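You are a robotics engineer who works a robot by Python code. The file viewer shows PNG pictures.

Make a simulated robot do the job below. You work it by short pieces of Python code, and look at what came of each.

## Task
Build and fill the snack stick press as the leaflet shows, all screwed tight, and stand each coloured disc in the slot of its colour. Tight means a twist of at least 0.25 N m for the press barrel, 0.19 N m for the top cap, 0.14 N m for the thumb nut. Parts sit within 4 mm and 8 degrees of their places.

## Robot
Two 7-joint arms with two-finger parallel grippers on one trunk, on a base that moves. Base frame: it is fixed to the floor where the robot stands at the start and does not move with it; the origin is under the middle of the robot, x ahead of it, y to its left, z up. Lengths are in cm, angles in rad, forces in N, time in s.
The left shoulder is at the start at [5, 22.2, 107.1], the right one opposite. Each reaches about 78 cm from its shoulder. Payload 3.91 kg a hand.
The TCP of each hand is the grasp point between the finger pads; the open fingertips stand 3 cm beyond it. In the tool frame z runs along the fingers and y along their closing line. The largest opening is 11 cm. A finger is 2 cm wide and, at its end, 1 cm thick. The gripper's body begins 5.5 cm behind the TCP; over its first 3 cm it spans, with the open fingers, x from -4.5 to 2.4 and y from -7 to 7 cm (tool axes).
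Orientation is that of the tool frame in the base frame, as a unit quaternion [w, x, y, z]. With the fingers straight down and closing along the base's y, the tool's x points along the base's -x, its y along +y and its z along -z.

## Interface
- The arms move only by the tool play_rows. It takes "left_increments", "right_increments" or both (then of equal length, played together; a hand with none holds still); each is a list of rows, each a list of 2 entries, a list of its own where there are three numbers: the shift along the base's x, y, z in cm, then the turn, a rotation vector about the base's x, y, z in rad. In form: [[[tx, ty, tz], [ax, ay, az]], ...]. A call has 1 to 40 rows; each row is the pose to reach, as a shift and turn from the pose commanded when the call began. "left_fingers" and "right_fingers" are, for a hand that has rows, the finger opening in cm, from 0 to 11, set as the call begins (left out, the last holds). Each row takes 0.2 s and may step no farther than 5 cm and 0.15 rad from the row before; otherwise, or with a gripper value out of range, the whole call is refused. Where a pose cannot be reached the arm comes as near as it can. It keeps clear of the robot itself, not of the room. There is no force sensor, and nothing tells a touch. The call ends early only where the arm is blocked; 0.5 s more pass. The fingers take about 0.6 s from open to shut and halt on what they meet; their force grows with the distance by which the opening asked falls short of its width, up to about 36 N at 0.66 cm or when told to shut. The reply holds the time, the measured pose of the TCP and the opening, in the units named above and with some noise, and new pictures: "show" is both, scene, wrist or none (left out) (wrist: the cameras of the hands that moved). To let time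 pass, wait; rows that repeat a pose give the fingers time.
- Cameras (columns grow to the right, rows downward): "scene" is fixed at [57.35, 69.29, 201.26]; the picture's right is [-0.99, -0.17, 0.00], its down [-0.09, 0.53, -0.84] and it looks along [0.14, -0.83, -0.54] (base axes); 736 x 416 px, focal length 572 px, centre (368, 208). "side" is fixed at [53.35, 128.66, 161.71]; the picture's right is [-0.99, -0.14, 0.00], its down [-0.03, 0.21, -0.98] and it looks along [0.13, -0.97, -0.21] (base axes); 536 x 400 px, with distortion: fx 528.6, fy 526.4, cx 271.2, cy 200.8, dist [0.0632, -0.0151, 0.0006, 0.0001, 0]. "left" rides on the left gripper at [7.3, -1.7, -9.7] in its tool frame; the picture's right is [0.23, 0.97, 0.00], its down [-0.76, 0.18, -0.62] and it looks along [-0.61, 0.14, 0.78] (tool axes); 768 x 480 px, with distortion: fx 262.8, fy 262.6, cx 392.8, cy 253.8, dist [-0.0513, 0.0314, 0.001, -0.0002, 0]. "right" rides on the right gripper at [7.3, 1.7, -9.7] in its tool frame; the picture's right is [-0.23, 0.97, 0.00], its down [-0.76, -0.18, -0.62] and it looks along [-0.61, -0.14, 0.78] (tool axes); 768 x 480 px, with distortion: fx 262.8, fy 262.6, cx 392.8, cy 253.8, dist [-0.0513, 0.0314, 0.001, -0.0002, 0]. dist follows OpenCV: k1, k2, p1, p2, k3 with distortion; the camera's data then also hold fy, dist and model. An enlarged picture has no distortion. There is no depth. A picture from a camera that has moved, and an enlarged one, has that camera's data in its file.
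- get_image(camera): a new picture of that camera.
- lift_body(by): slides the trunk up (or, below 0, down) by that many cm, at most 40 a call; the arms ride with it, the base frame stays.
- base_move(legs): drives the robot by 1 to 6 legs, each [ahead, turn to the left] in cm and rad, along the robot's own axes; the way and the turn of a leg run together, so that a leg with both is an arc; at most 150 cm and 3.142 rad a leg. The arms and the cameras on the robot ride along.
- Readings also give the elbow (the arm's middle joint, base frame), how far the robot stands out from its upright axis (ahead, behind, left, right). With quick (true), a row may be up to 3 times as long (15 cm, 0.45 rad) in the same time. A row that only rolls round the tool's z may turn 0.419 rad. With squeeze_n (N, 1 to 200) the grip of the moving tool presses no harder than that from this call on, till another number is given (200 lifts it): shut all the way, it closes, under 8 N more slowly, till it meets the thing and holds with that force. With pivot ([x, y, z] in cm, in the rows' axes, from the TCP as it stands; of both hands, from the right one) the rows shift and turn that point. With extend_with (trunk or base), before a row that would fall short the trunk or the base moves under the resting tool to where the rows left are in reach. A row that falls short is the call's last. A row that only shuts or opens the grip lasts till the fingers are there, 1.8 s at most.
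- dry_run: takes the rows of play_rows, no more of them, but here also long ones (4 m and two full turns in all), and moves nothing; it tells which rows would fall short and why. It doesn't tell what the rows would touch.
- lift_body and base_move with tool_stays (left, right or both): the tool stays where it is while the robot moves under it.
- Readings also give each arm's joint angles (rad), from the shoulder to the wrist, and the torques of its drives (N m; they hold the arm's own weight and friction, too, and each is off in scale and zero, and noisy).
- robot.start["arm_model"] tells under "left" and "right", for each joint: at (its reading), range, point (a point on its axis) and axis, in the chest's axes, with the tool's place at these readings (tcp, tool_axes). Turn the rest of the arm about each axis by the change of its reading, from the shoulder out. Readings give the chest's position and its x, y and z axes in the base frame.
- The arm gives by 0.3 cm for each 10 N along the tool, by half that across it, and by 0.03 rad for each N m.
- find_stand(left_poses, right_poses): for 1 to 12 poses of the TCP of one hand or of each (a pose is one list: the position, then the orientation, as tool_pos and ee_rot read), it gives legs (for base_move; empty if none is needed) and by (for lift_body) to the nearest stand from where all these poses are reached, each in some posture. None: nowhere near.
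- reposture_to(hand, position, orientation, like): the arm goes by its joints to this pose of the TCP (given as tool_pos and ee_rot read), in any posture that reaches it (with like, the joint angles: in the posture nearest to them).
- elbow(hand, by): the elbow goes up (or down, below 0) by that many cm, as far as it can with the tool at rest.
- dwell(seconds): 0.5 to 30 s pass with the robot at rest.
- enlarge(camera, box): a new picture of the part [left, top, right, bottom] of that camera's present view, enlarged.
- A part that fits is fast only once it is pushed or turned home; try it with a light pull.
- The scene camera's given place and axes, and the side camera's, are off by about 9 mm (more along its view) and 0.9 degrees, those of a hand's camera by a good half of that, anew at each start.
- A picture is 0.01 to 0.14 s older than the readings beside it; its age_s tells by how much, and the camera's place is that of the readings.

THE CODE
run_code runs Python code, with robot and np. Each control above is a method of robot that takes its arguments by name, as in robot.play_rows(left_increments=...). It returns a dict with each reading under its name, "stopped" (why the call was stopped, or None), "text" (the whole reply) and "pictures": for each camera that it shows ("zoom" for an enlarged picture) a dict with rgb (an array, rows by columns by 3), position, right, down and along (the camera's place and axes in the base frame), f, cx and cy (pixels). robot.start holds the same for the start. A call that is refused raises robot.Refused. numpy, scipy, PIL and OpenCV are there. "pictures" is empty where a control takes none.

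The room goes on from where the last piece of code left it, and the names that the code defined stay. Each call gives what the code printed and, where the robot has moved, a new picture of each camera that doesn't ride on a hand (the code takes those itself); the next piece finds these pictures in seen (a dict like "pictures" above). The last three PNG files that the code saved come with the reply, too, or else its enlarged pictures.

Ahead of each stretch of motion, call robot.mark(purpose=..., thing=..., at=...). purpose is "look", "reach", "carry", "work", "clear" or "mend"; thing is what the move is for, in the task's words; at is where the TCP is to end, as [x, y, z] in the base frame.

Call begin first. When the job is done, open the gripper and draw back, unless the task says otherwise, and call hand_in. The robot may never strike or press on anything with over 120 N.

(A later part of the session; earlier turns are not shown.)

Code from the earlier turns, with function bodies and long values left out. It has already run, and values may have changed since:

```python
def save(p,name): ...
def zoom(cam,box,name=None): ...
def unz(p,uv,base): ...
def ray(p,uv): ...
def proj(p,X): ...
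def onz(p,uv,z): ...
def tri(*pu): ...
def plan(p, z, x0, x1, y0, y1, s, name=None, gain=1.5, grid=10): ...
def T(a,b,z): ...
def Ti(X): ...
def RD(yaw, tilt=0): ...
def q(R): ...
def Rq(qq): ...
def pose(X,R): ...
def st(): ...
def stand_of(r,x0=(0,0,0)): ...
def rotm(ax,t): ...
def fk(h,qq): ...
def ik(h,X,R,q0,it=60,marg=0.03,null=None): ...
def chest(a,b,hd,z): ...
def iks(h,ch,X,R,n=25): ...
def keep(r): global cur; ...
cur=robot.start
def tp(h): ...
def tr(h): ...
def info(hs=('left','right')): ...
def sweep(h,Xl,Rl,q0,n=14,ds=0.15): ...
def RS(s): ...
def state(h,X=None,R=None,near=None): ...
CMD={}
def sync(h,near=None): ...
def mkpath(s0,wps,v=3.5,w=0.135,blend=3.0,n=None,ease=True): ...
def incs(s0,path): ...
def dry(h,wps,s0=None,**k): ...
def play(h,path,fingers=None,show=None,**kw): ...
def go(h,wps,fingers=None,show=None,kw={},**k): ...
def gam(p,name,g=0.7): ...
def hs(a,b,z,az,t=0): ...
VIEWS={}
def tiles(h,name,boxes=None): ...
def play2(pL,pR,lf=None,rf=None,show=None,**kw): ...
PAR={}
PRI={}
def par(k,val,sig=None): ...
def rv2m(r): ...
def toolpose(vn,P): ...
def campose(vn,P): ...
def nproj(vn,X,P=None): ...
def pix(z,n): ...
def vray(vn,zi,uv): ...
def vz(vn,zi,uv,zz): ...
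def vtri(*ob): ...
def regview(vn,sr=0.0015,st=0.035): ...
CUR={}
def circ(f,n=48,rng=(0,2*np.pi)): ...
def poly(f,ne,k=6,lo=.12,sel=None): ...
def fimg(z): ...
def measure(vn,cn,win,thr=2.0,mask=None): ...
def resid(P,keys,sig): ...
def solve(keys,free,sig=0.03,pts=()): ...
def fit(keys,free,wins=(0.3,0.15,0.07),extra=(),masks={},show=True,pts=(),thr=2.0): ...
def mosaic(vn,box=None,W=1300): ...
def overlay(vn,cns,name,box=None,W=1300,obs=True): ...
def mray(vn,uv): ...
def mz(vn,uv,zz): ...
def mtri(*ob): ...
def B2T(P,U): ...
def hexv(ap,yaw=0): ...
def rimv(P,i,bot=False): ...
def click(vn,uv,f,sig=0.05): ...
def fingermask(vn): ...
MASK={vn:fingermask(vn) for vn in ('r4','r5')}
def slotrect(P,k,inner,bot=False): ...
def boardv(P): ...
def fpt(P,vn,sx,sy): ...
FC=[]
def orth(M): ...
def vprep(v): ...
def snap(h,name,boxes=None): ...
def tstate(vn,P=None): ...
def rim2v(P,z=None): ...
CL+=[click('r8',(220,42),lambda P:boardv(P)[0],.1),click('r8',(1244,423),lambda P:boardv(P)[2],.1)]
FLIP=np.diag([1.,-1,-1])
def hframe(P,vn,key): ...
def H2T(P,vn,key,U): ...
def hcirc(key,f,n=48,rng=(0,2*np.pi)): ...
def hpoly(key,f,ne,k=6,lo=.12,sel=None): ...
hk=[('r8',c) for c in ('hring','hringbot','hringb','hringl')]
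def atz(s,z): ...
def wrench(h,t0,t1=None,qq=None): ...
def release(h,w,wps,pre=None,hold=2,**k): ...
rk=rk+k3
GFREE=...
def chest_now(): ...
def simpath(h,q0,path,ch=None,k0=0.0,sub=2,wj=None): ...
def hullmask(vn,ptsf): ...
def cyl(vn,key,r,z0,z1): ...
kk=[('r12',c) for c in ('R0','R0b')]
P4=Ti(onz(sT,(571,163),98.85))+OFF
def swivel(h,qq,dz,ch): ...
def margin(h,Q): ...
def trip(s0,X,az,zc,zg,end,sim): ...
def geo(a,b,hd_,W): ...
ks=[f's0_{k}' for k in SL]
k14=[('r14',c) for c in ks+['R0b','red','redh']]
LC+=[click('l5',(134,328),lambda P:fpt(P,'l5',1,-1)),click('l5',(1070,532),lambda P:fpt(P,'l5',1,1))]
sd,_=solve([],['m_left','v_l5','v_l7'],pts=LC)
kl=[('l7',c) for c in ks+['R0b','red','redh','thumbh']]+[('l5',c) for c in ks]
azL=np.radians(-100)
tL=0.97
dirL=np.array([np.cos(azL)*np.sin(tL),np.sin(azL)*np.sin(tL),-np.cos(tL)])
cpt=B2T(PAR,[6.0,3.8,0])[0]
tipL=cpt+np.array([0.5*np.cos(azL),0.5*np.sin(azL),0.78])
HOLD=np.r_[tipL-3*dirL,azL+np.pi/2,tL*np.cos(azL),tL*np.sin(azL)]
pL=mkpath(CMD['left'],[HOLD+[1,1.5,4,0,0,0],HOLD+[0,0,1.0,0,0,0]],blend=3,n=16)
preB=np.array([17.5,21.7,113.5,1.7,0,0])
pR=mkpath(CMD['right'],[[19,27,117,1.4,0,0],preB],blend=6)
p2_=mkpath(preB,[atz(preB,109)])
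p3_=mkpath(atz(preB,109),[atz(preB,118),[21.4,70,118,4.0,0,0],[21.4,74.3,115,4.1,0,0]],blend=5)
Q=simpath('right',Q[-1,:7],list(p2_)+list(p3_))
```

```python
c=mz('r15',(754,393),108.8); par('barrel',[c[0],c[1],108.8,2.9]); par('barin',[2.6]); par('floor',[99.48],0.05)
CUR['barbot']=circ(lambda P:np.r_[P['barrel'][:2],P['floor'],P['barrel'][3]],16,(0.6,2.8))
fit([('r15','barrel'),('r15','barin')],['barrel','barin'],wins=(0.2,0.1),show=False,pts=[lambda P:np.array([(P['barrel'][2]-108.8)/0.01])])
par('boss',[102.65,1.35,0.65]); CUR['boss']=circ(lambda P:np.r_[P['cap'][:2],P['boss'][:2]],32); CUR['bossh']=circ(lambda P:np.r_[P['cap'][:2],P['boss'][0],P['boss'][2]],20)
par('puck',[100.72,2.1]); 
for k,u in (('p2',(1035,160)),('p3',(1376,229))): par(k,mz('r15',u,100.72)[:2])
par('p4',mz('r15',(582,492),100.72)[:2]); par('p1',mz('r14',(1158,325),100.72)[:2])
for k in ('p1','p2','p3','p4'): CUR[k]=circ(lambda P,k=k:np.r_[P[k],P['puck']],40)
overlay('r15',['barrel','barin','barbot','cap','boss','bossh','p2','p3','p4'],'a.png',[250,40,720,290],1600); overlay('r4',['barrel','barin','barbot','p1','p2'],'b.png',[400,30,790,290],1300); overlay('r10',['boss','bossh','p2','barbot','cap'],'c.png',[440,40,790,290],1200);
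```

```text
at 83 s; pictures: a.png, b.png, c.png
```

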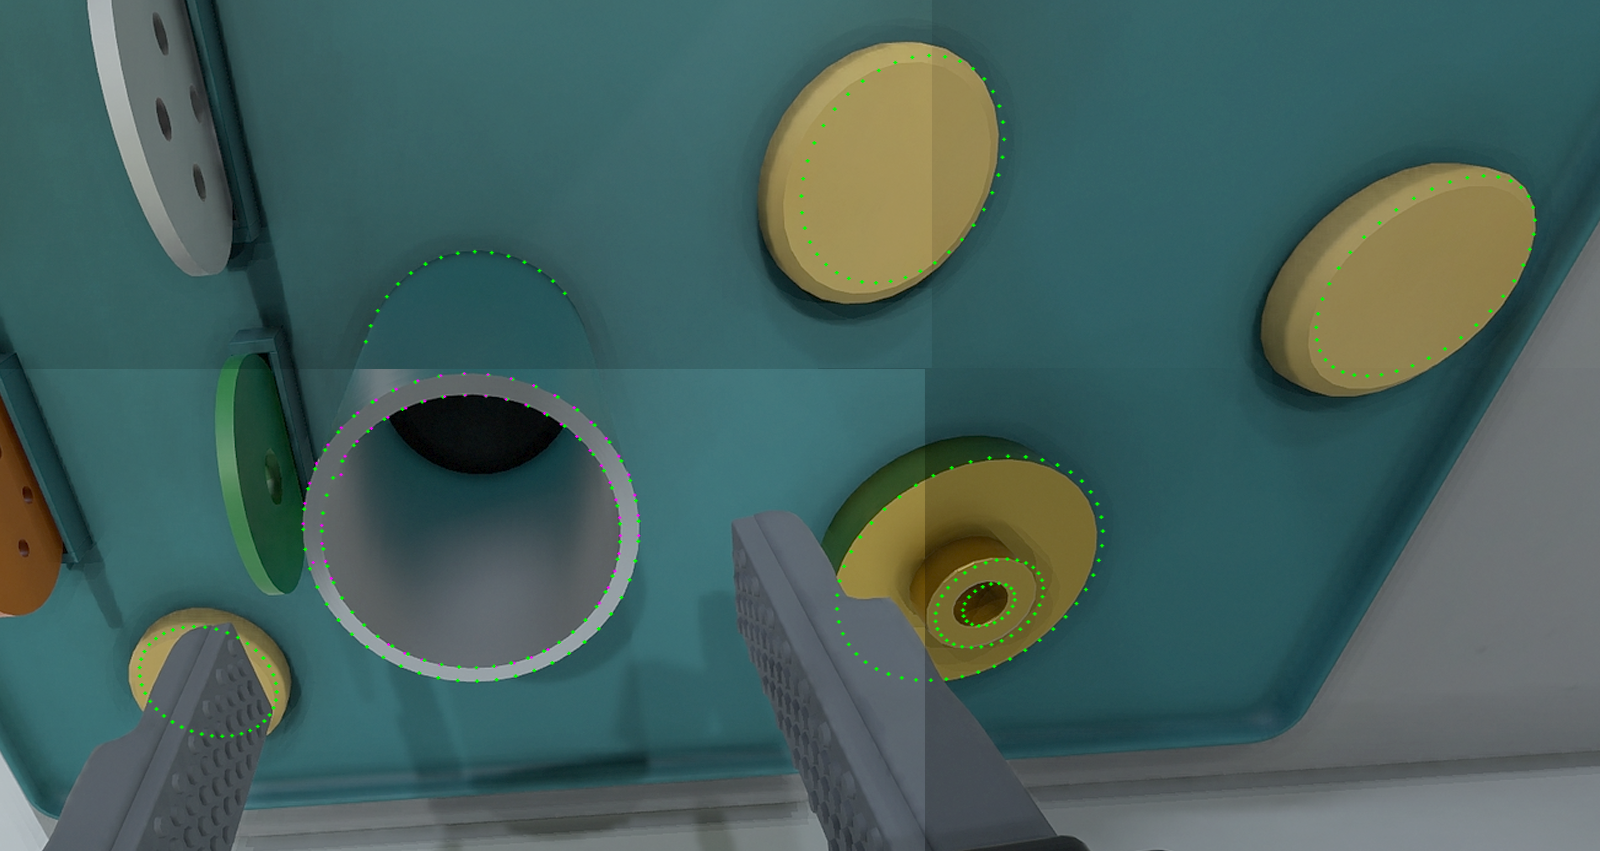

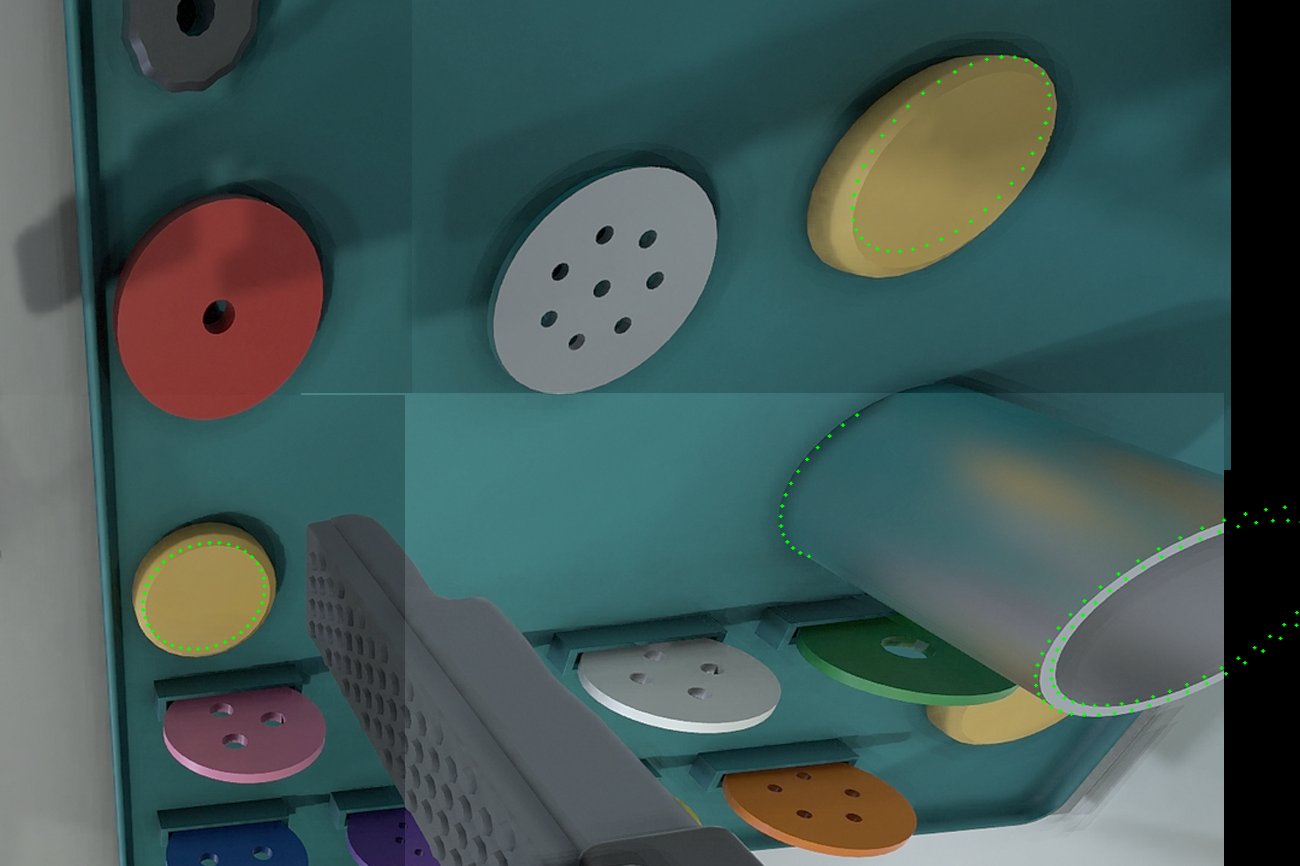

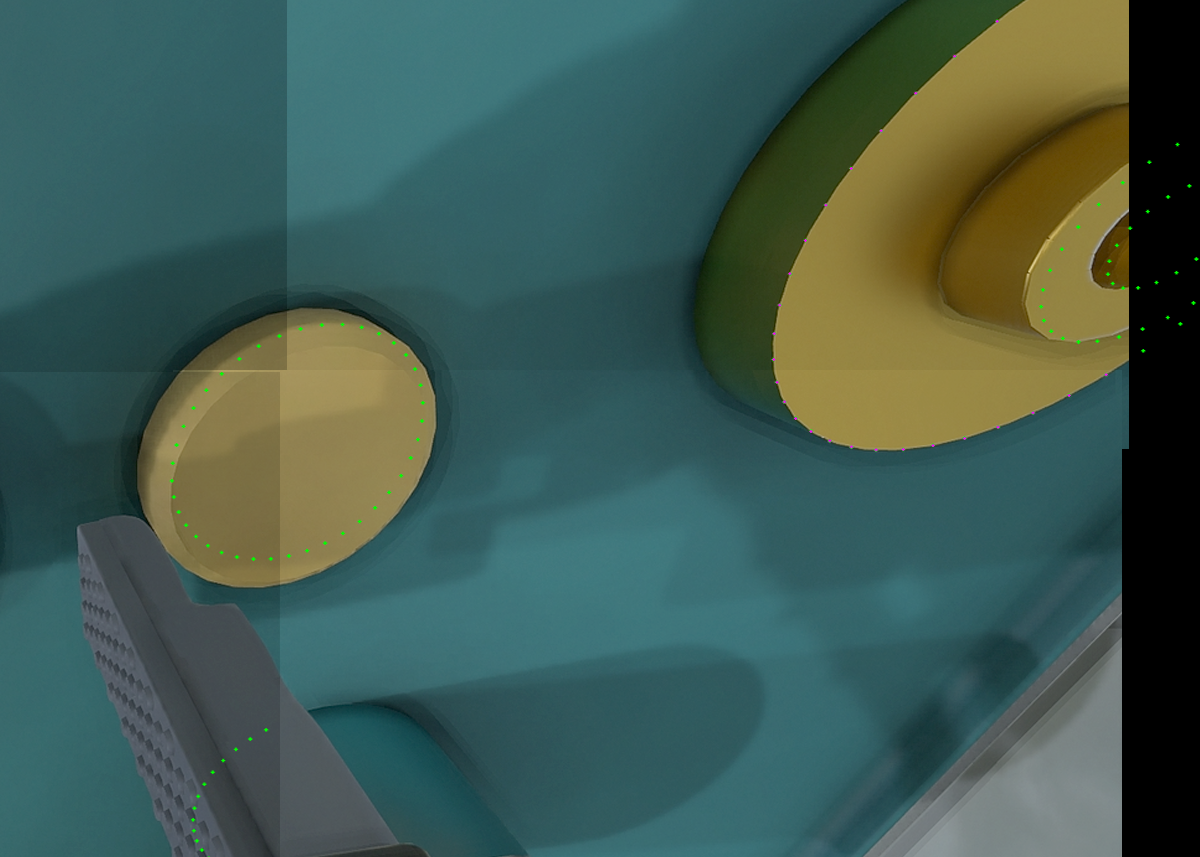

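```python
def revolve(frame,prof,n=40,rng=(0,2*np.pi)):
    def g(P,t,vn):
        o,R=frame(P,vn); cam=R.T@(campose(vn,P)[0]-o); pf=np.array(prof(P),float); th=rng[0]+t*(rng[1]-rng[0]); cr=cam[0]*np.cos(th)+cam[1]*np.sin(th)
        ang=np.arctan2(pf[None,:,0]-cr[:,None],cam[2]-pf[None,:,1]); k=np.argmax(ang,1)
        return o+np.stack([pf[k,0]*np.cos(th),pf[k,0]*np.sin(th),pf[k,1]],1)@R.T
    return (g,(np.arange(n)+.5)/n)
par('puck',[2.42,1.35,0.3],[.2,.2,.05])
def puckprof(P): r,h,c=P['puck']; return [(r-c,-h),(r,-h+c),(r,-c),(r-c,0)]
for k in ('p1','p2','p3','p4'):
    CUR[k]=revolve(lambda P,vn,k=k:(np.r_[P[k],P['floor'][0]+P['puck'][1]],np.eye(3)),puckprof)
    CUR[k+'t']=circ(lambda P,k=k:np.r_[P[k],P['floor'][0]+P['puck'][1],P['puck'][0]-P['puck'][2]],30)
PAR['p2']+=[-0.3,0]; PAR['p3']+=[-0.25,0]
kp=[('r15','p2'),('r15','p3'),('r15','p4'),('r4','p1'),('r4','p2'),('r14','p1'),('r10','p2'),('r5','p2'),('r5','p3'),('r6','p3')]
fit(kp,['p1','p2','p3','p4','puck'],wins=(0.4,0.25,0.12),masks=MASK,thr=4)
PAR['boss'][0]=102.5
kb=[('r15','barrel'),('r15','barin'),('r15','barbot'),('r4','barrel'),('r4','barin'),('r4','barbot'),('r15','cap'),('r15','boss'),('r15','bossh'),('r10','boss'),('r10','bossh'),('r5','boss'),('r6','boss')]
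fit(kb,['barrel','barin','boss'],wins=(0.15,0.1),masks=MASK,extra=[k for k in rk if k[1]=='cap'])
kt=[(a,b+'t') for a,b in kp if b!='p4']
GFREE+=['v_r14','v_r15','barrel','barin','boss','p1','p2','p3','p4','puck','floor','R0','v_r12']
fit(kp+kb+kt,GFREE,wins=(0.1,0.06),masks=MASK,pts=CL+FC,extra=rk+hk+k14+kk+[('r12',c) for c in ks]); print(tstate('r15'))
overlay('r15',['barrel','barin','barbot','cap','boss','bossh','p2','p3','p4','p2t','p3t'],'a.png',[250,40,720,290],1600);
```

```text
median resid 0.0094 n 338
  p1 [16.6502 44.9568] +- [0.016 0.011]
  p2 [26.5594 26.1172] +- [0.011 0.013]
  p3 [39.084 22.799] +- [0.012 0.014]
  p4 [ 7.939  14.0287] +- [0.025 0.044]
  puck [2.431  1.4844 0.3007] +- [0.008 0.033 0.023]
median resid 0.0058 n 252
  barrel [ 17.2931  22.3965 108.908    2.9615] +- [0.008 0.012 0.015 0.008]
  barin [2.6368] +- [0.008]
  boss [102.4847   1.3832   0.6773] +- [0.021 0.016 0.02 ]
median resid 0.0042 n 756
  base [ 21.3422  74.3962   0.2248 101.3399] +- [0.059 0.038 0.001 0.058]
  slot [ -9.404  -16.1935   3.7916   2.6998   0.5621   0.3      1.1794] +- [0.024 0.028 0.005 0.005 0.003 0.1   0.028]
  uoff [-0.0106 -0.0142] +- [0.038 0.056]
  rim [3.9027 4.389  1.1102] +- [0.022 0.024 0.082]
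  rim2 [3.6728 0.9016] +- [0.02  0.087]
  board [  7.8698   5.7306 -20.0955] +- [0.045 0.105 0.059]
  die [ 25.0086  34.1962 100.8338   2.8445] +- [0.033 0.027 0.045 0.006]
  dieh [0.2118] +- [0.01]
  thumb [ 32.6302  45.652  101.6393   0.4285] +- [0.034 0.028 0.051 0.008]
  red [ 25.7479  44.7203 100.646    2.8958] +- [0.033 0.025 0.052 0.006]
  redh [0.4489] +- [0.008]
  ring [ 37.5069  32.9803 101.6184   0.2581   3.5975   3.042 ] +- [0.043 0.028 0.073 0.007 0.013 0.01 ]
  ringl [99.8184  2.1906] +- [0.079 0.009]
  plun [ 38.2835  44.6059 100.2684   2.4692] +- [0.054 0.07  0.122 0.015]
  ptip [108.2456   0.2958] +- [0.08  0.011]
  cap [ 30.2941  16.1716 101.0947   3.4921] +- [0.04  0.047 0.05  0.011]
  m_right [-0.0003  0.003  -0.0038  0.0057 -0.303  -0.4361] +- [0.001 0.001 0.001 0.023 0.022 0.052]
  v_r4 [ 0.0011 -0.0004  0.0003  0.0142  0.0139  0.032 ] +- [0.001 0.001 0.001 0.026 0.026 0.024]
  v_r5 [-0.0017 -0.0003  0.0006 -0.0508 -0.0496  0.0034] +- [0.001 0.001 0.001 0.029 0.027 0.025]
  v_r6 [-0.0005  0.0011  0.0002 -0.0348  0.002   0.0097] +- [0.001 0.002 0.001 0.028 0.027 0.025]
  v_r8 [ 0.0007  0.001   0.0021 -0.0341  0.0091  0.0196] +- [0.002 0.002 0.001 0.034 0.035 0.038]
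  v_r10 [-0.0001 -0.0005 -0.0014  0.0374 -0.0105  0.0005] +- [0.001 0.002 0.001 0.026 0.026 0.024]
  fing [0.9607 0.045 ] +- [0.015 0.021]
  hring [-0.044  -0.0163  2.3976 -0.0033  0.0016 -0.0013] +- [0.04  0.019 0.066 0.007 0.006 0.008]
  ringh [2.193] +- [0.076]
  v_r14 [ 0.0006 -0.0001 -0.001   0.0355  0.05   -0.0243] +- [0.001 0.002 0.001 0.03  0.032 0.026]
  v_r15 [ 0.0004 -0.0002  0.0009  0.0149  0.0113  0.0068] +- [0.001 0.001 0.001 0.038 0.039 0.035]
  barrel [ 17.3038  22.3912 108.8863   2.9604] +- [0.038 0.042 0.045 0.012]
  barin [2.635] +- [0.011]
  boss [102.3907   1.3909   0.6718] +- [0.05  0.018 0.018]
  p1 [16.617  44.9419] +- [0.037 0.027]
  p2 [26.5402 26.1139] +- [0.034 0.031]
  p3 [39.0617 22.8039] +- [0.038 0.036]
  p4 [ 7.9654 14.0303] +- [0.059 0.071]
  puck [2.4283 1.4627 0.2903] +- [0.008 0.018 0.009]
  floor [99.4719] +- [0.042]
  R0 [ 21.4058  74.3244 103.5355   0.2249] +- [0.05  0.04  0.069 0.015]
  v_r12 [ 0.0009 -0.0004  0.0001  0.0177 -0.0263 -0.0397] +- [0.002 0.002 0.001 0.033 0.035 0.035]
[ 17.518  21.727 113.439   1.701  -0.005   0.002]
at 83 s; pictures: a.png
```

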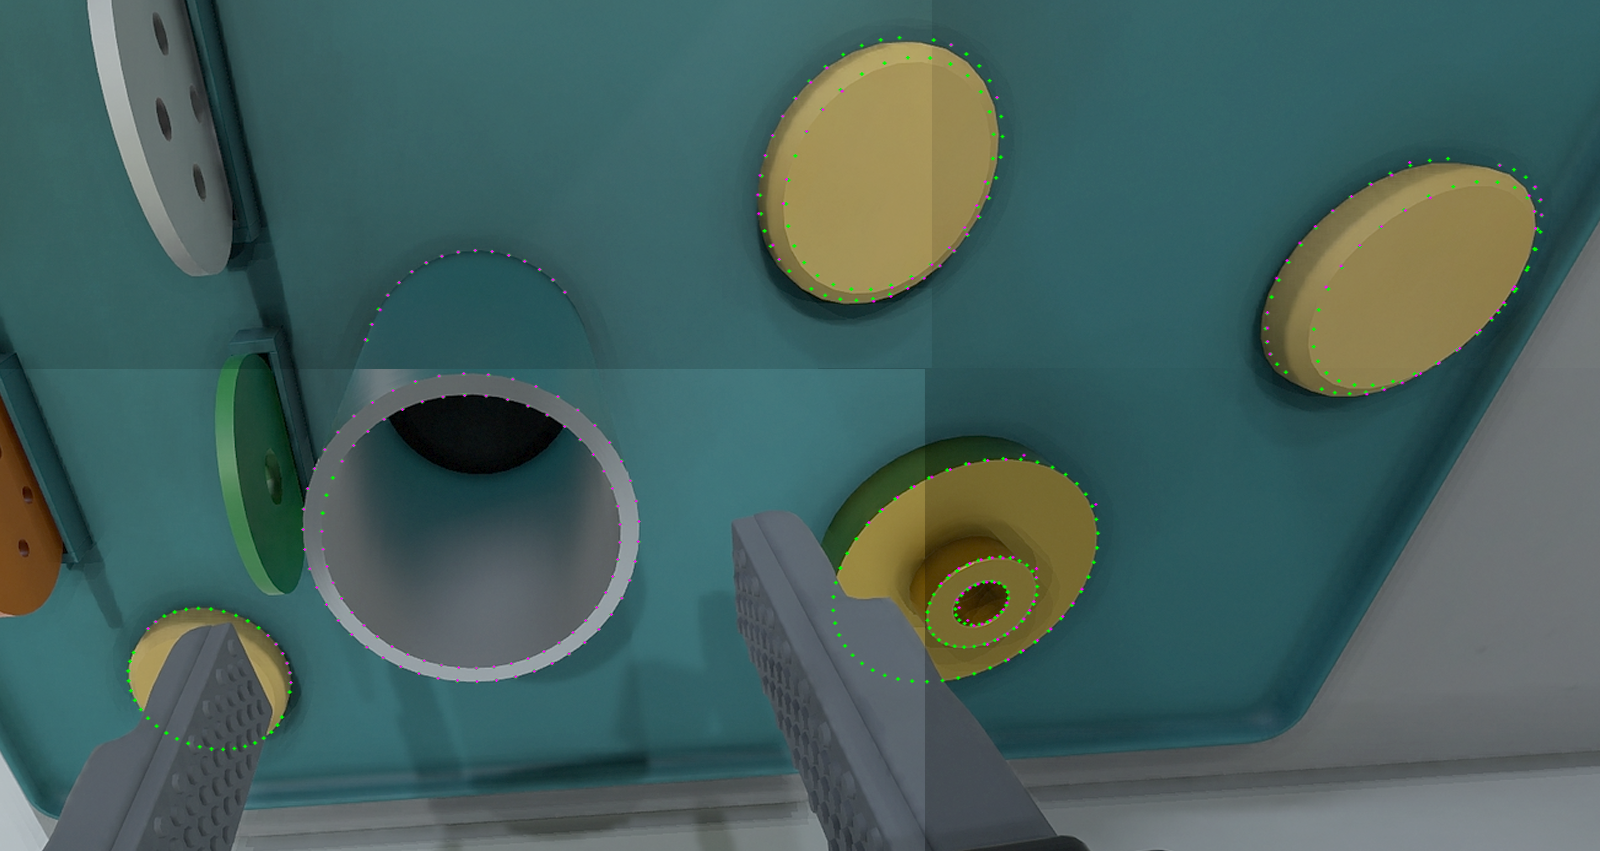

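```python
g=np.array([17.29,22.37,109.15,1.7,0.003,-0.002])
play('right',[atz(g,112.2),atz(g,110.2),g])
play('right',[g],fingers=0,squeeze_n=25)
par('hbar',[0,0,0.25,0,0,0],[1,.3,.5,.02,.02,.001]); par('barlen',[PAR['barrel'][2]-PAR['floor'][0]],0.05)
CUR['hbar']=hcirc('hbar',lambda P:(0,P['barrel'][3]),64); CUR['hbarin']=hcirc('hbar',lambda P:(0,P['barin'][0]),64); CUR['hbarbot']=hcirc('hbar',lambda P:(-P['barlen'][0],P['barrel'][3]),30,(-1.25,0.85))
v=snap('right','r16',[[280,130,500,268],[280,200,500,338]]); print(tstate('r16'))
hb=['hbar','hbarin','hbarbot']
fit([('r16',c) for c in hb],['hbar'],wins=(0.2,0.1,0.05))
overlay('r16',hb,'a.png',[280,130,500,338],1000);
```

```text
right at [ 17.319  22.447 109.16    1.7     0.      0.   ] err [ 0.029  0.077  0.01  -0.    -0.003  0.002] w 8.19 elb [-10.81   17.088 125.38 ] q [ 1.845  1.208 -1.723  1.695 -1.463  1.663 -1.447]
right at [ 17.382  22.456 109.12    1.7     0.      0.   ] err [ 0.092  0.086 -0.03  -0.    -0.003  0.002] w 5.95 elb [-10.81   17.088 125.38 ] q [ 1.845  1.208 -1.721  1.693 -1.461  1.665 -1.447]
[ 17.352  22.443 109.184   1.7    -0.001  -0.   ]
median resid 0.0022 n 157
  hbar [-0.0362 -0.0077  0.3173 -0.0005 -0.0008 -0.    ] +- [0.014 0.008 0.018 0.002 0.002 0.001]
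at 85 s; pictures: scene, side, a.png
```

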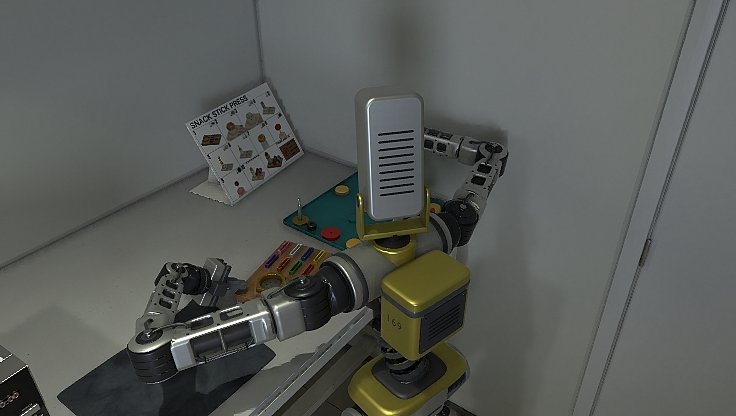

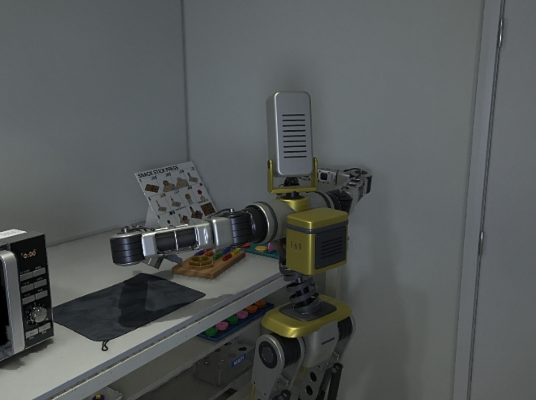

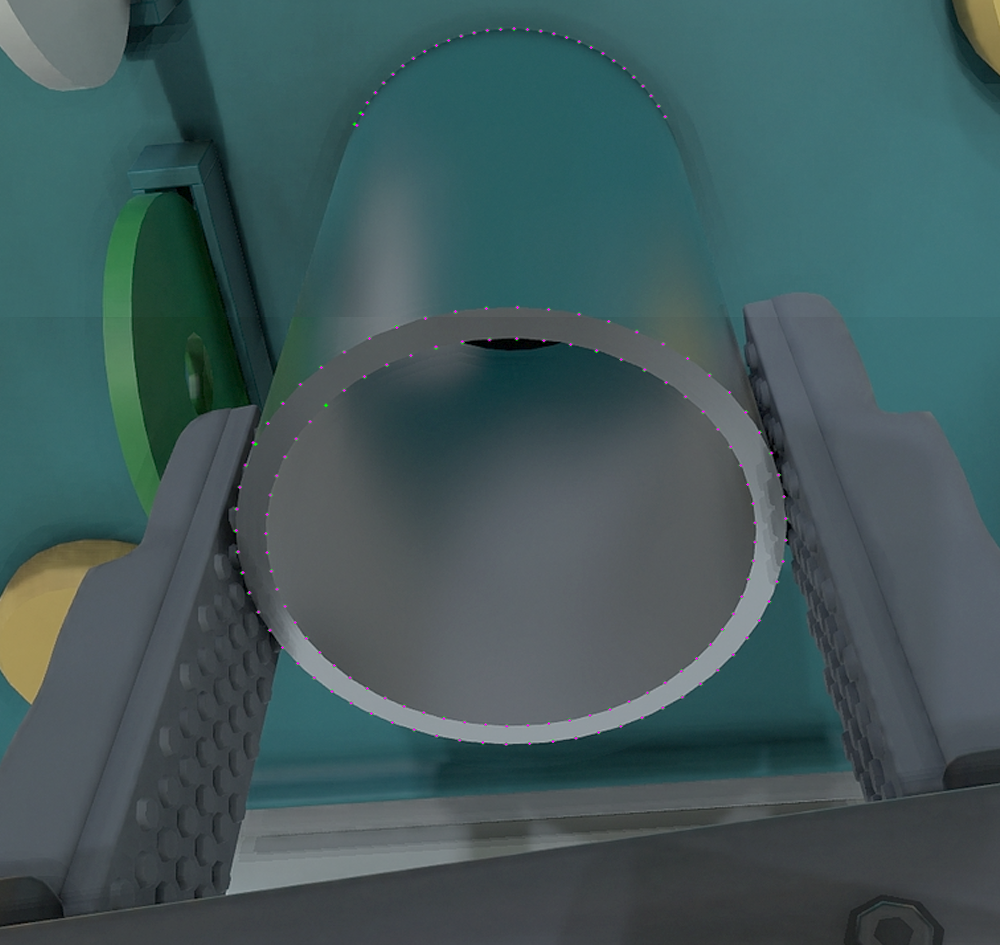

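```python
robot.mark(purpose='carry',thing='press barrel',at=[float(x) for x in T(21.4,74.3,113)])
s=CMD['right'].copy(); tL0=cur['left_joint torques']
pR=mkpath(s,[atz(s,117),[21.4,68,117,3.85,0,0],[21.45,74.37,114.1,4.1,0,0]],blend=4)
sL=CMD['left'].copy(); pL=[sL]*(len(pR)-6)+[atz(sL,z) for z in np.linspace(sL[2],103.4,7)[1:]]
print(robot.dry_run(right_increments=incs(CMD['right'],pR))['text'])
play2(pL,pR); print('left wrench',wrench('left',tL0)); info([])
v=snap('right','r17',[[300,120,490,240],[280,200,500,338],[200,40,520,240],[60,40,340,215],[60,160,340,335],[450,100,730,275]]); v=snap('left','l9',[[380,160,600,300],[430,40,700,210],[500,180,740,330],[220,100,480,270]])
overlay('r17',hb+['R0','R0b']+ks,'a.png',[100,60,600,338],1500); overlay('l9',ks+['R0','R0b','board'],'b.png',[250,60,740,330],1400);
```

```text
every row is in reach
left at [ 26.839  81.42  103.72   -0.179  -0.172  -0.967] err [ 0.089  0.051  0.32  -0.004 -0.004 -0.012] w 0.02 elb [  8.492 115.536 120.45 ] q [ 1.354  1.354 -1.585  1.899 -0.703  0.956  0.18 ]
right at [ 21.591  74.439 114.13    4.097   0.006  -0.   ] err [ 0.141  0.069  0.03  -0.003  0.006 -0.   ] w 5.95 elb [ 12.441  47.25  130.09 ] q [ 1.845 -0.188 -1.491  1.332 -1.319  1.66  -2.787]
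left wrench [ 0.242 -1.412 -9.986  0.167 -0.193  0.095]
t 90.5 robot [-15.752  69.43 ] -13.3 chest z 122.12 out [48.4, 29.3, 56.9, 29.3]
at 91 s; pictures: scene, side, a.png, b.png
```

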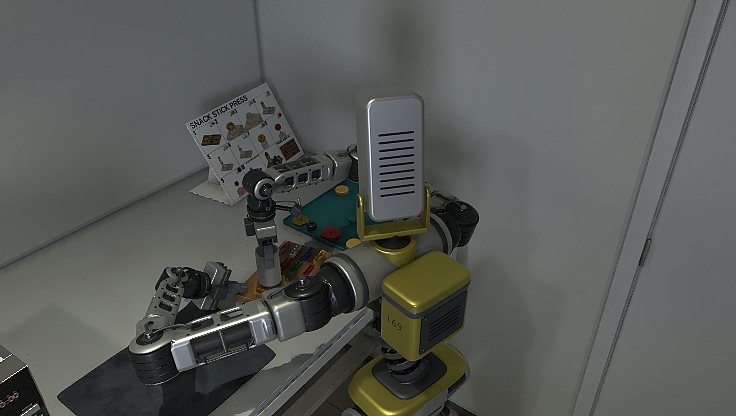

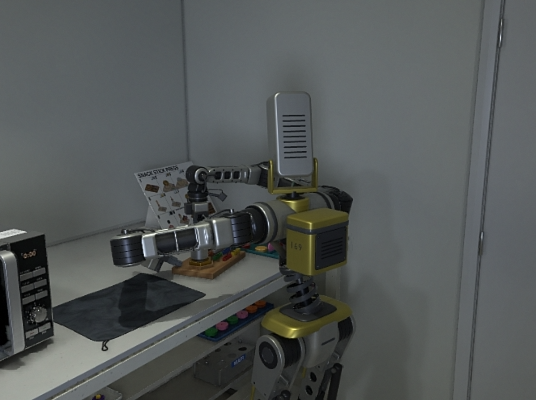

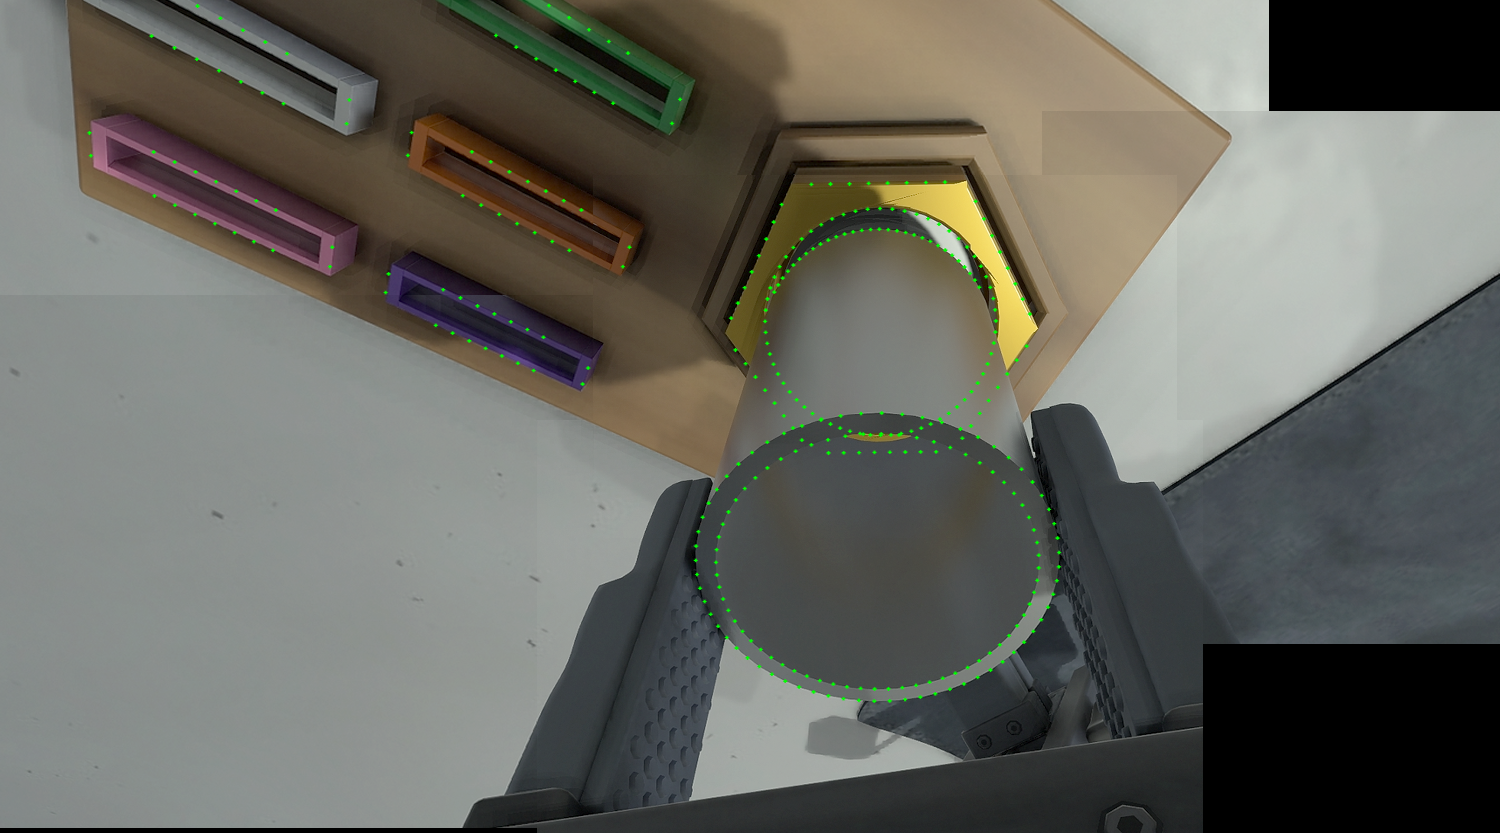

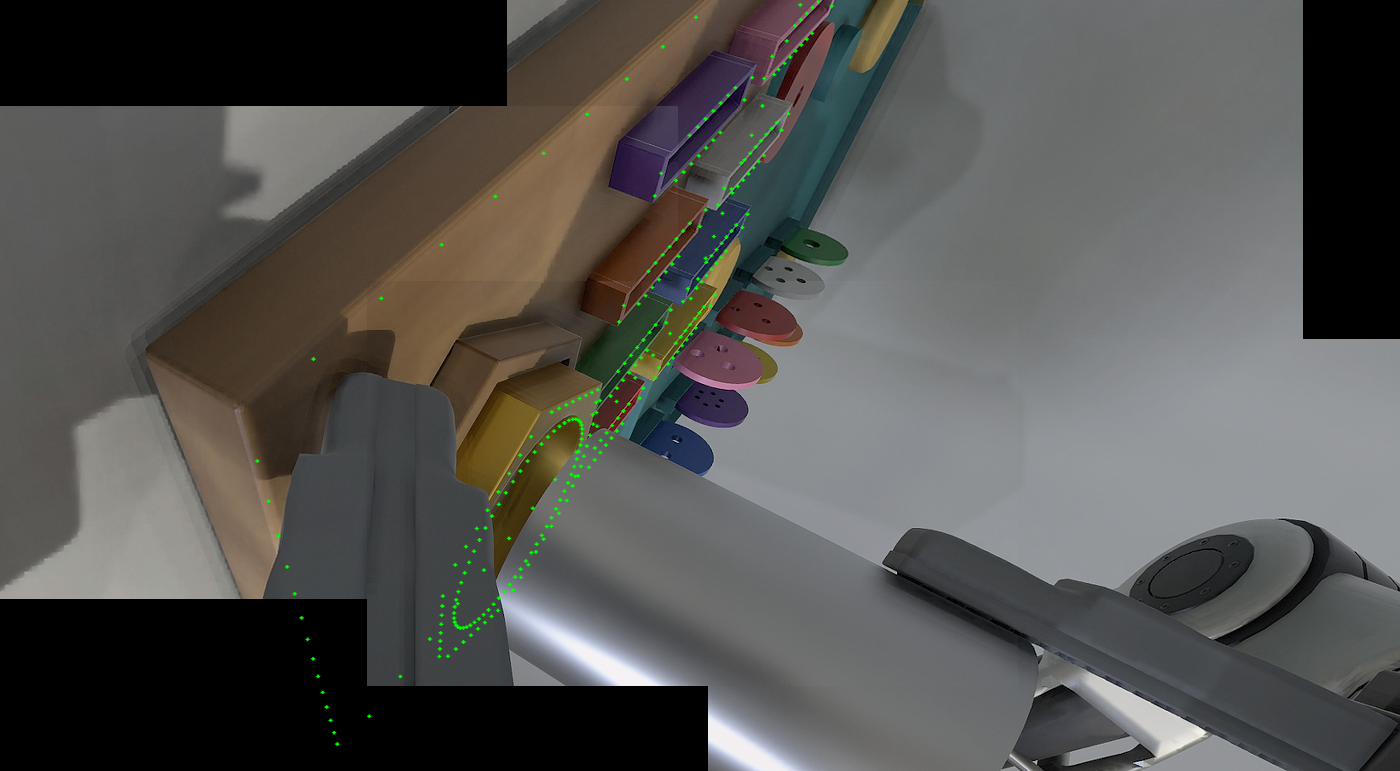

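```python
def hframe(P,vn,key):
    Xt,Rt=toolpose(VIEWS[vn].get('link',vn),P); h=P[key]; return Xt+Rt@h[:3],Rt@FLIP@rv2m(h[3:6])
def cylsil(frame,f,n=10):
    def g(P,t,vn):
        o,R=frame(P,vn); cam=R.T@(campose(vn,P)[0]-o); r,z0,z1=f(P); d=np.hypot(cam[0],cam[1]); a0=np.arctan2(cam[1],cam[0]); da=np.arccos(min(r/d,1))
        i=np.floor(t); th=a0+da*(2*i-1); u=t-i
        return o+np.stack([r*np.cos(th),r*np.sin(th),z0+(z1-z0)*u],1)@R.T
    return (g,np.r_[np.linspace(.05,.95,n),1+np.linspace(.05,.95,n)])
VIEWS['l9']['link']='r17'
CUR['hbarsil']=cylsil(lambda P,vn:hframe(P,vn,'hbar'),lambda P:(P['barrel'][3],-P['barlen'][0],-3.5),12)
CUR['hbarbotL']=hcirc('hbar',lambda P:(-P['barlen'][0],P['barrel'][3]),24,(2.0,4.2))
for vn in ('r17','l9'): PRI['v_'+vn]=(np.zeros(6),np.array([.002]*3+[.08]*3))
mk={'r17':hullmask('r17',cyl('r17','hbar',3.03,0,-9.4)),'l9':hullmask('l9',cyl('l9','hbar',3.1,0,-9.5))}
k17=[('r17',c) for c in ks+['R0','R0b','rim_out']]; kl9=[('l9',c) for c in ['s0_purple','s0_orange','s0_pink','s0_white','R0b','R0']]
fit(k17,['v_r17'],wins=(0.15,0.08,0.05),masks=mk); fit(kl9,['v_l9'],wins=(0.15,0.08,0.05),masks=mk)
fit([('r17',c) for c in hb+['hbarsil']],['hbar'],wins=(0.12,0.06),masks={('r17','hbarsil'):MASK['r17']})
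def rep(vn,key,L):
    o,Rr=hframe(PAR,vn,key); print(key,'top',o,'bottom',o-Rr[:,2]*L,'axis',Rr[:,2]); return o-Rr[:,2]*L,Rr[:,2]
rep('r17','hbar',PAR['barlen'][0]); print('ring',PAR['R0'],tstate('r17'))
overlay('r17',hb+['hbarsil','R0','R0b'],'a.png',[320,110,470,230],1200); overlay('l9',['R0','R0b','hbarsil','hbarbotL'],'b.png',[380,160,600,310],1300);
```

```text
median resid 0.0082 n 170
  v_r17 [-0.0003  0.0002 -0.0009  0.0244 -0.0057  0.0309] +- [0.002 0.002 0.001 0.021 0.022 0.031]
median resid 0.0108 n 103
  v_l9 [ 0.0012  0.0004 -0.0001 -0.0552  0.0083  0.0348] +- [0.001 0.002 0.002 0.042 0.06  0.029]
median resid 0.0036 n 175
  hbar [-0.0372 -0.0082  0.3209 -0.0001 -0.0006  0.    ] +- [0.014 0.009 0.018 0.002 0.002 0.001]
hbar top [ 21.563  74.433 113.823] bottom [ 21.596  74.388 104.408] axis [-0.003  0.005  1.   ]
ring [ 21.406  74.324 103.535   0.225] [ 21.533  74.409 114.144   4.097   0.004  -0.004]
at 91 s; pictures: a.png, b.png
```

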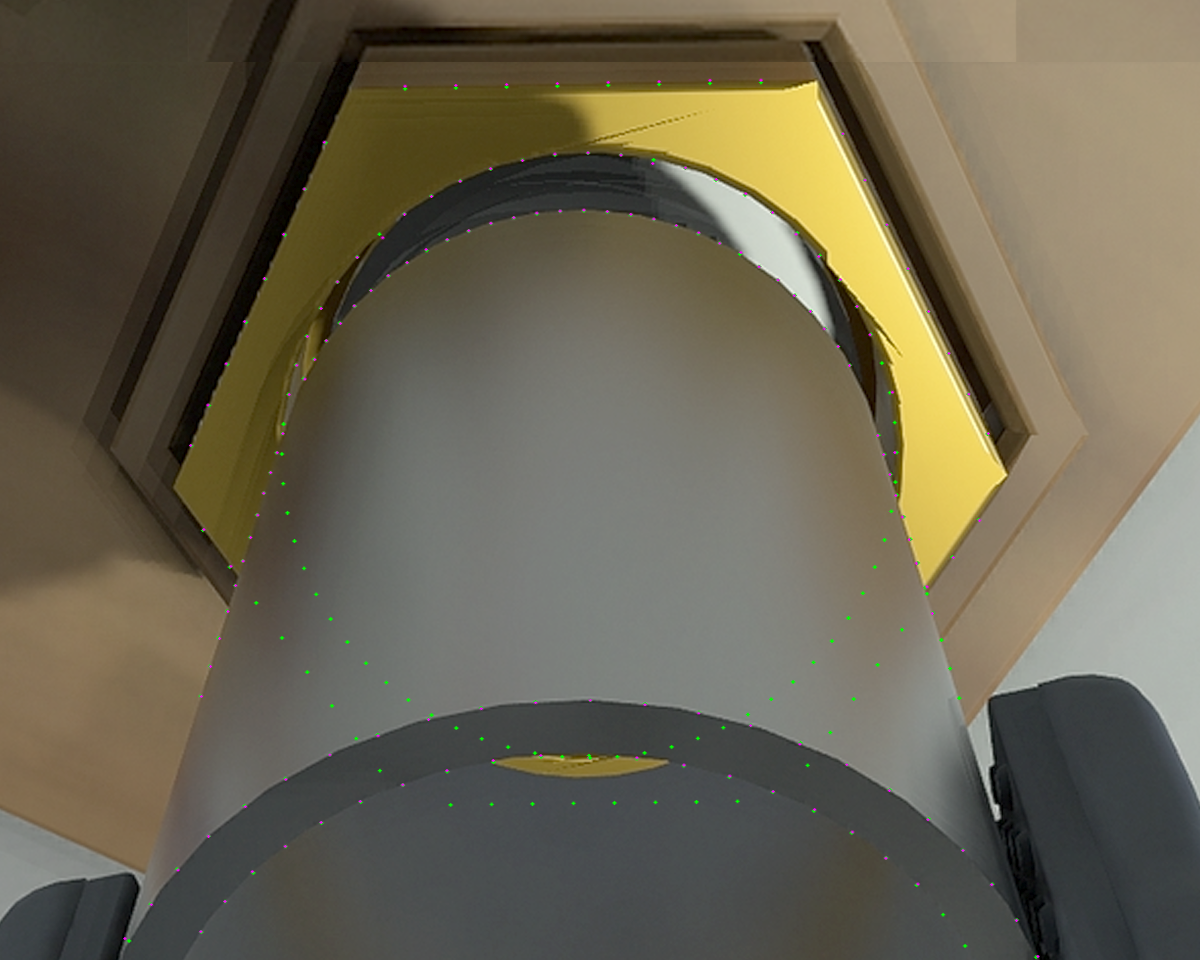

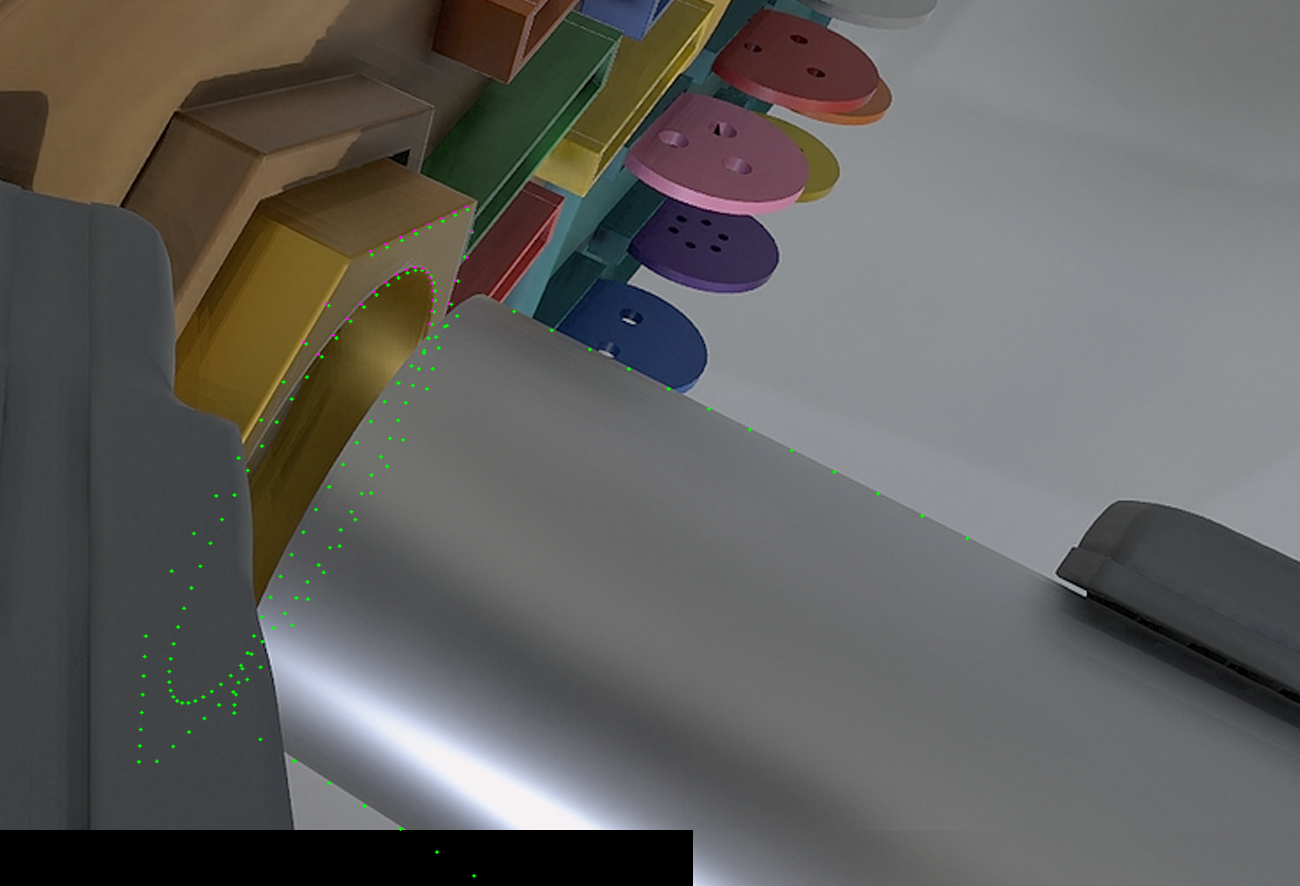

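```python
s=CMD['right'].copy(); s[0]-=0.19; s[1]-=0.065; s[2]-=0.65
play('right',[s])
def look_bar(nm,L=True):
    snap('right',nm,[[300,120,490,240],[280,200,500,338],[200,40,520,240],[60,40,340,215]]); PRI['v_'+nm]=(np.zeros(6),np.array([.002]*3+[.08]*3))
    mk={nm:hullmask(nm,cyl(nm,'hbar',3.03,0,-9.4))}
    fit([(nm,c) for c in ks+['R0','R0b','rim_out']],['v_'+nm],wins=(0.15,0.08,0.05),masks=mk)
    fit([(nm,c) for c in hb[:2]+(['hbarbot'] if L else [])+['hbarsil']],['hbar'],wins=(0.12,0.06),masks={(nm,'hbarsil'):MASK[nm]})
    b,ax=rep(nm,'hbar',PAR['barlen'][0]); print('off',b-PAR['R0'][:3],tstate(nm)); return b-PAR['R0'][:3]
look_bar('r18'); overlay('r18',hb+['hbarsil','R0','R0b'],'a.png',[320,110,470,230],1000);
```

```text
right at [ 21.287  74.332 113.43    4.097   0.005  -0.003] err [ 0.027  0.027 -0.02  -0.003  0.005 -0.003] w 5.95 elb [ 12.388  46.753 129.85 ] q [ 1.836 -0.182 -1.499  1.354 -1.326  1.649 -2.775]
median resid 0.0084 n 166
  v_r18 [-0.001   0.0007 -0.0018 -0.0512 -0.1036  0.0146] +- [0.002 0.002 0.001 0.02  0.021 0.03 ]
median resid 0.0034 n 175
  hbar [-0.0372 -0.0085  0.3204 -0.0001 -0.0006  0.    ] +- [0.014 0.009 0.018 0.002 0.002 0.001]
hbar top [ 21.325  74.331 113.203] bottom [ 21.355  74.289 103.789] axis [-0.003  0.004  1.   ]
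off [-0.051 -0.035  0.254] [ 21.296  74.306 113.524   4.098   0.004  -0.004]
at 91 s; pictures: scene, side, a.png
```

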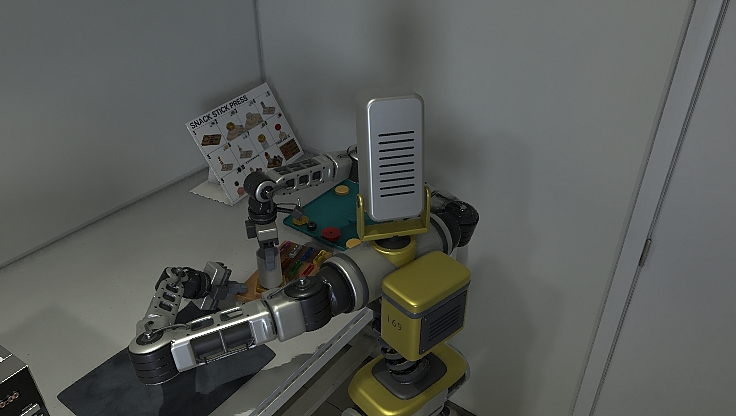

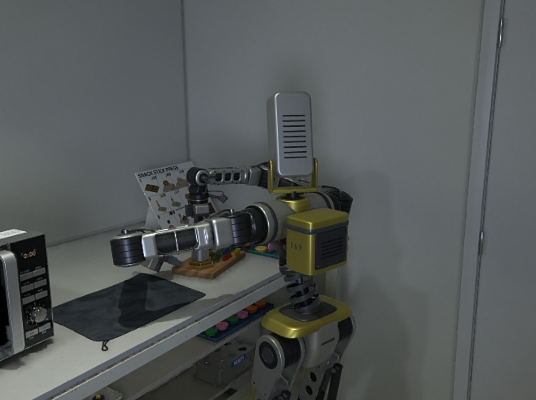

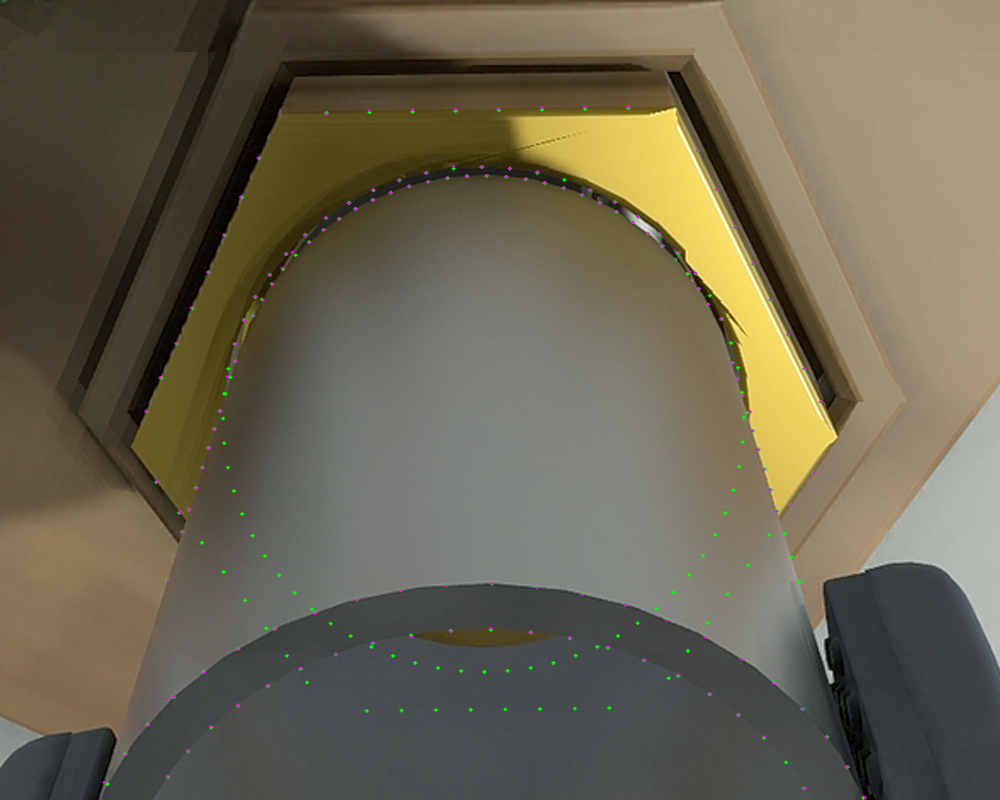

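```python
s=CMD['right'].copy(); s[0]+=0.04; s[1]+=0.03; t0R=cur['right_joint torques']; z0=s[2]
play('right',[atz(s,z0-d) for d in (0.2,0.45,0.7,0.95)]); print(wrench('right',t0R),cur['right_joint torques'])
```

```text
right at [ 21.416  74.43  112.4     4.099   0.003  -0.   ] err [ 0.116  0.095 -0.1   -0.001  0.003 -0.   ] w 5.95 elb [ 12.723  47.022 129.44 ] q [ 1.819 -0.182 -1.513  1.361 -1.339  1.634 -2.773]
[ 0.669 -1.503  0.622  0.237  0.193  0.111] [10.99, 2.71, 6.73, -1.42, 0.09, 0.0, -0.02]
at 92 s; pictures: scene, side
```

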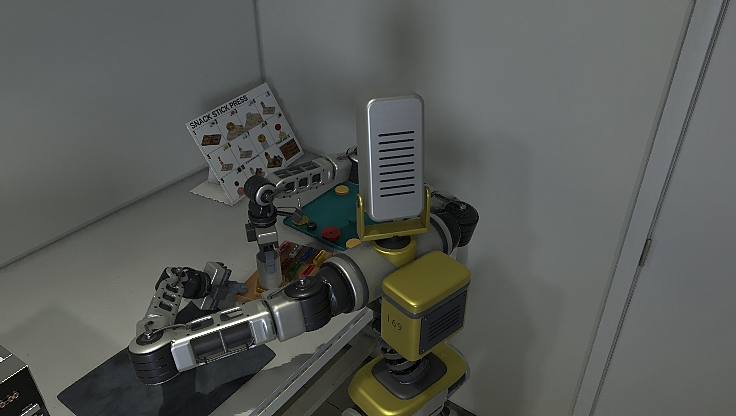

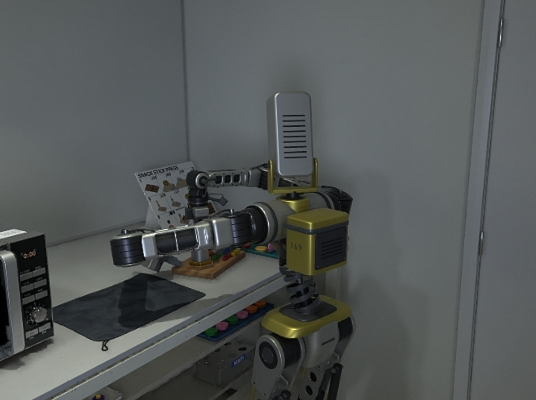

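```python
s=CMD['right'].copy(); t0R=cur['right_joint torques']; z0=s[2]
play('right',[atz(s,z0-d) for d in (0.2,0.4,0.6)]); print(wrench('right',t0R),cur['right_joint torques'])
look_bar('r19',False);
overlay('r19',hb[:2]+['hbarsil','R0','R0b'],'a.png',[300,110,490,330],800);
```

```text
right at [ 21.434  74.394 112.38    4.099   0.003   0.003] err [ 0.134  0.059  0.48  -0.001  0.003  0.003] w 5.95 elb [ 12.777  47.228 129.13 ] q [ 1.815 -0.18  -1.511  1.361 -1.339  1.632 -2.773]
[ -1.253   2.056 -11.786  -0.409  -0.045  -0.011] [7.58, 0.46, 3.28, -0.17, 0.28, 0.07, -0.01]
median resid 0.0085 n 145
  v_r19 [-0.0009  0.0002 -0.0006 -0.0547 -0.0586  0.0744] +- [0.002 0.002 0.001 0.019 0.02  0.033]
median resid 0.0025 n 140
  hbar [-0.041  -0.0094  0.3218  0.0007 -0.0023  0.    ] +- [0.016 0.01  0.02  0.002 0.004 0.001]
hbar top [ 21.402  74.37  112.151] bottom [ 21.418  74.345 102.736] axis [-0.002  0.003  1.   ]
off [ 0.012  0.021 -0.799] [ 21.37   74.342 112.472   4.097   0.002  -0.   ]
at 93 s; pictures: scene, side, a.png
```

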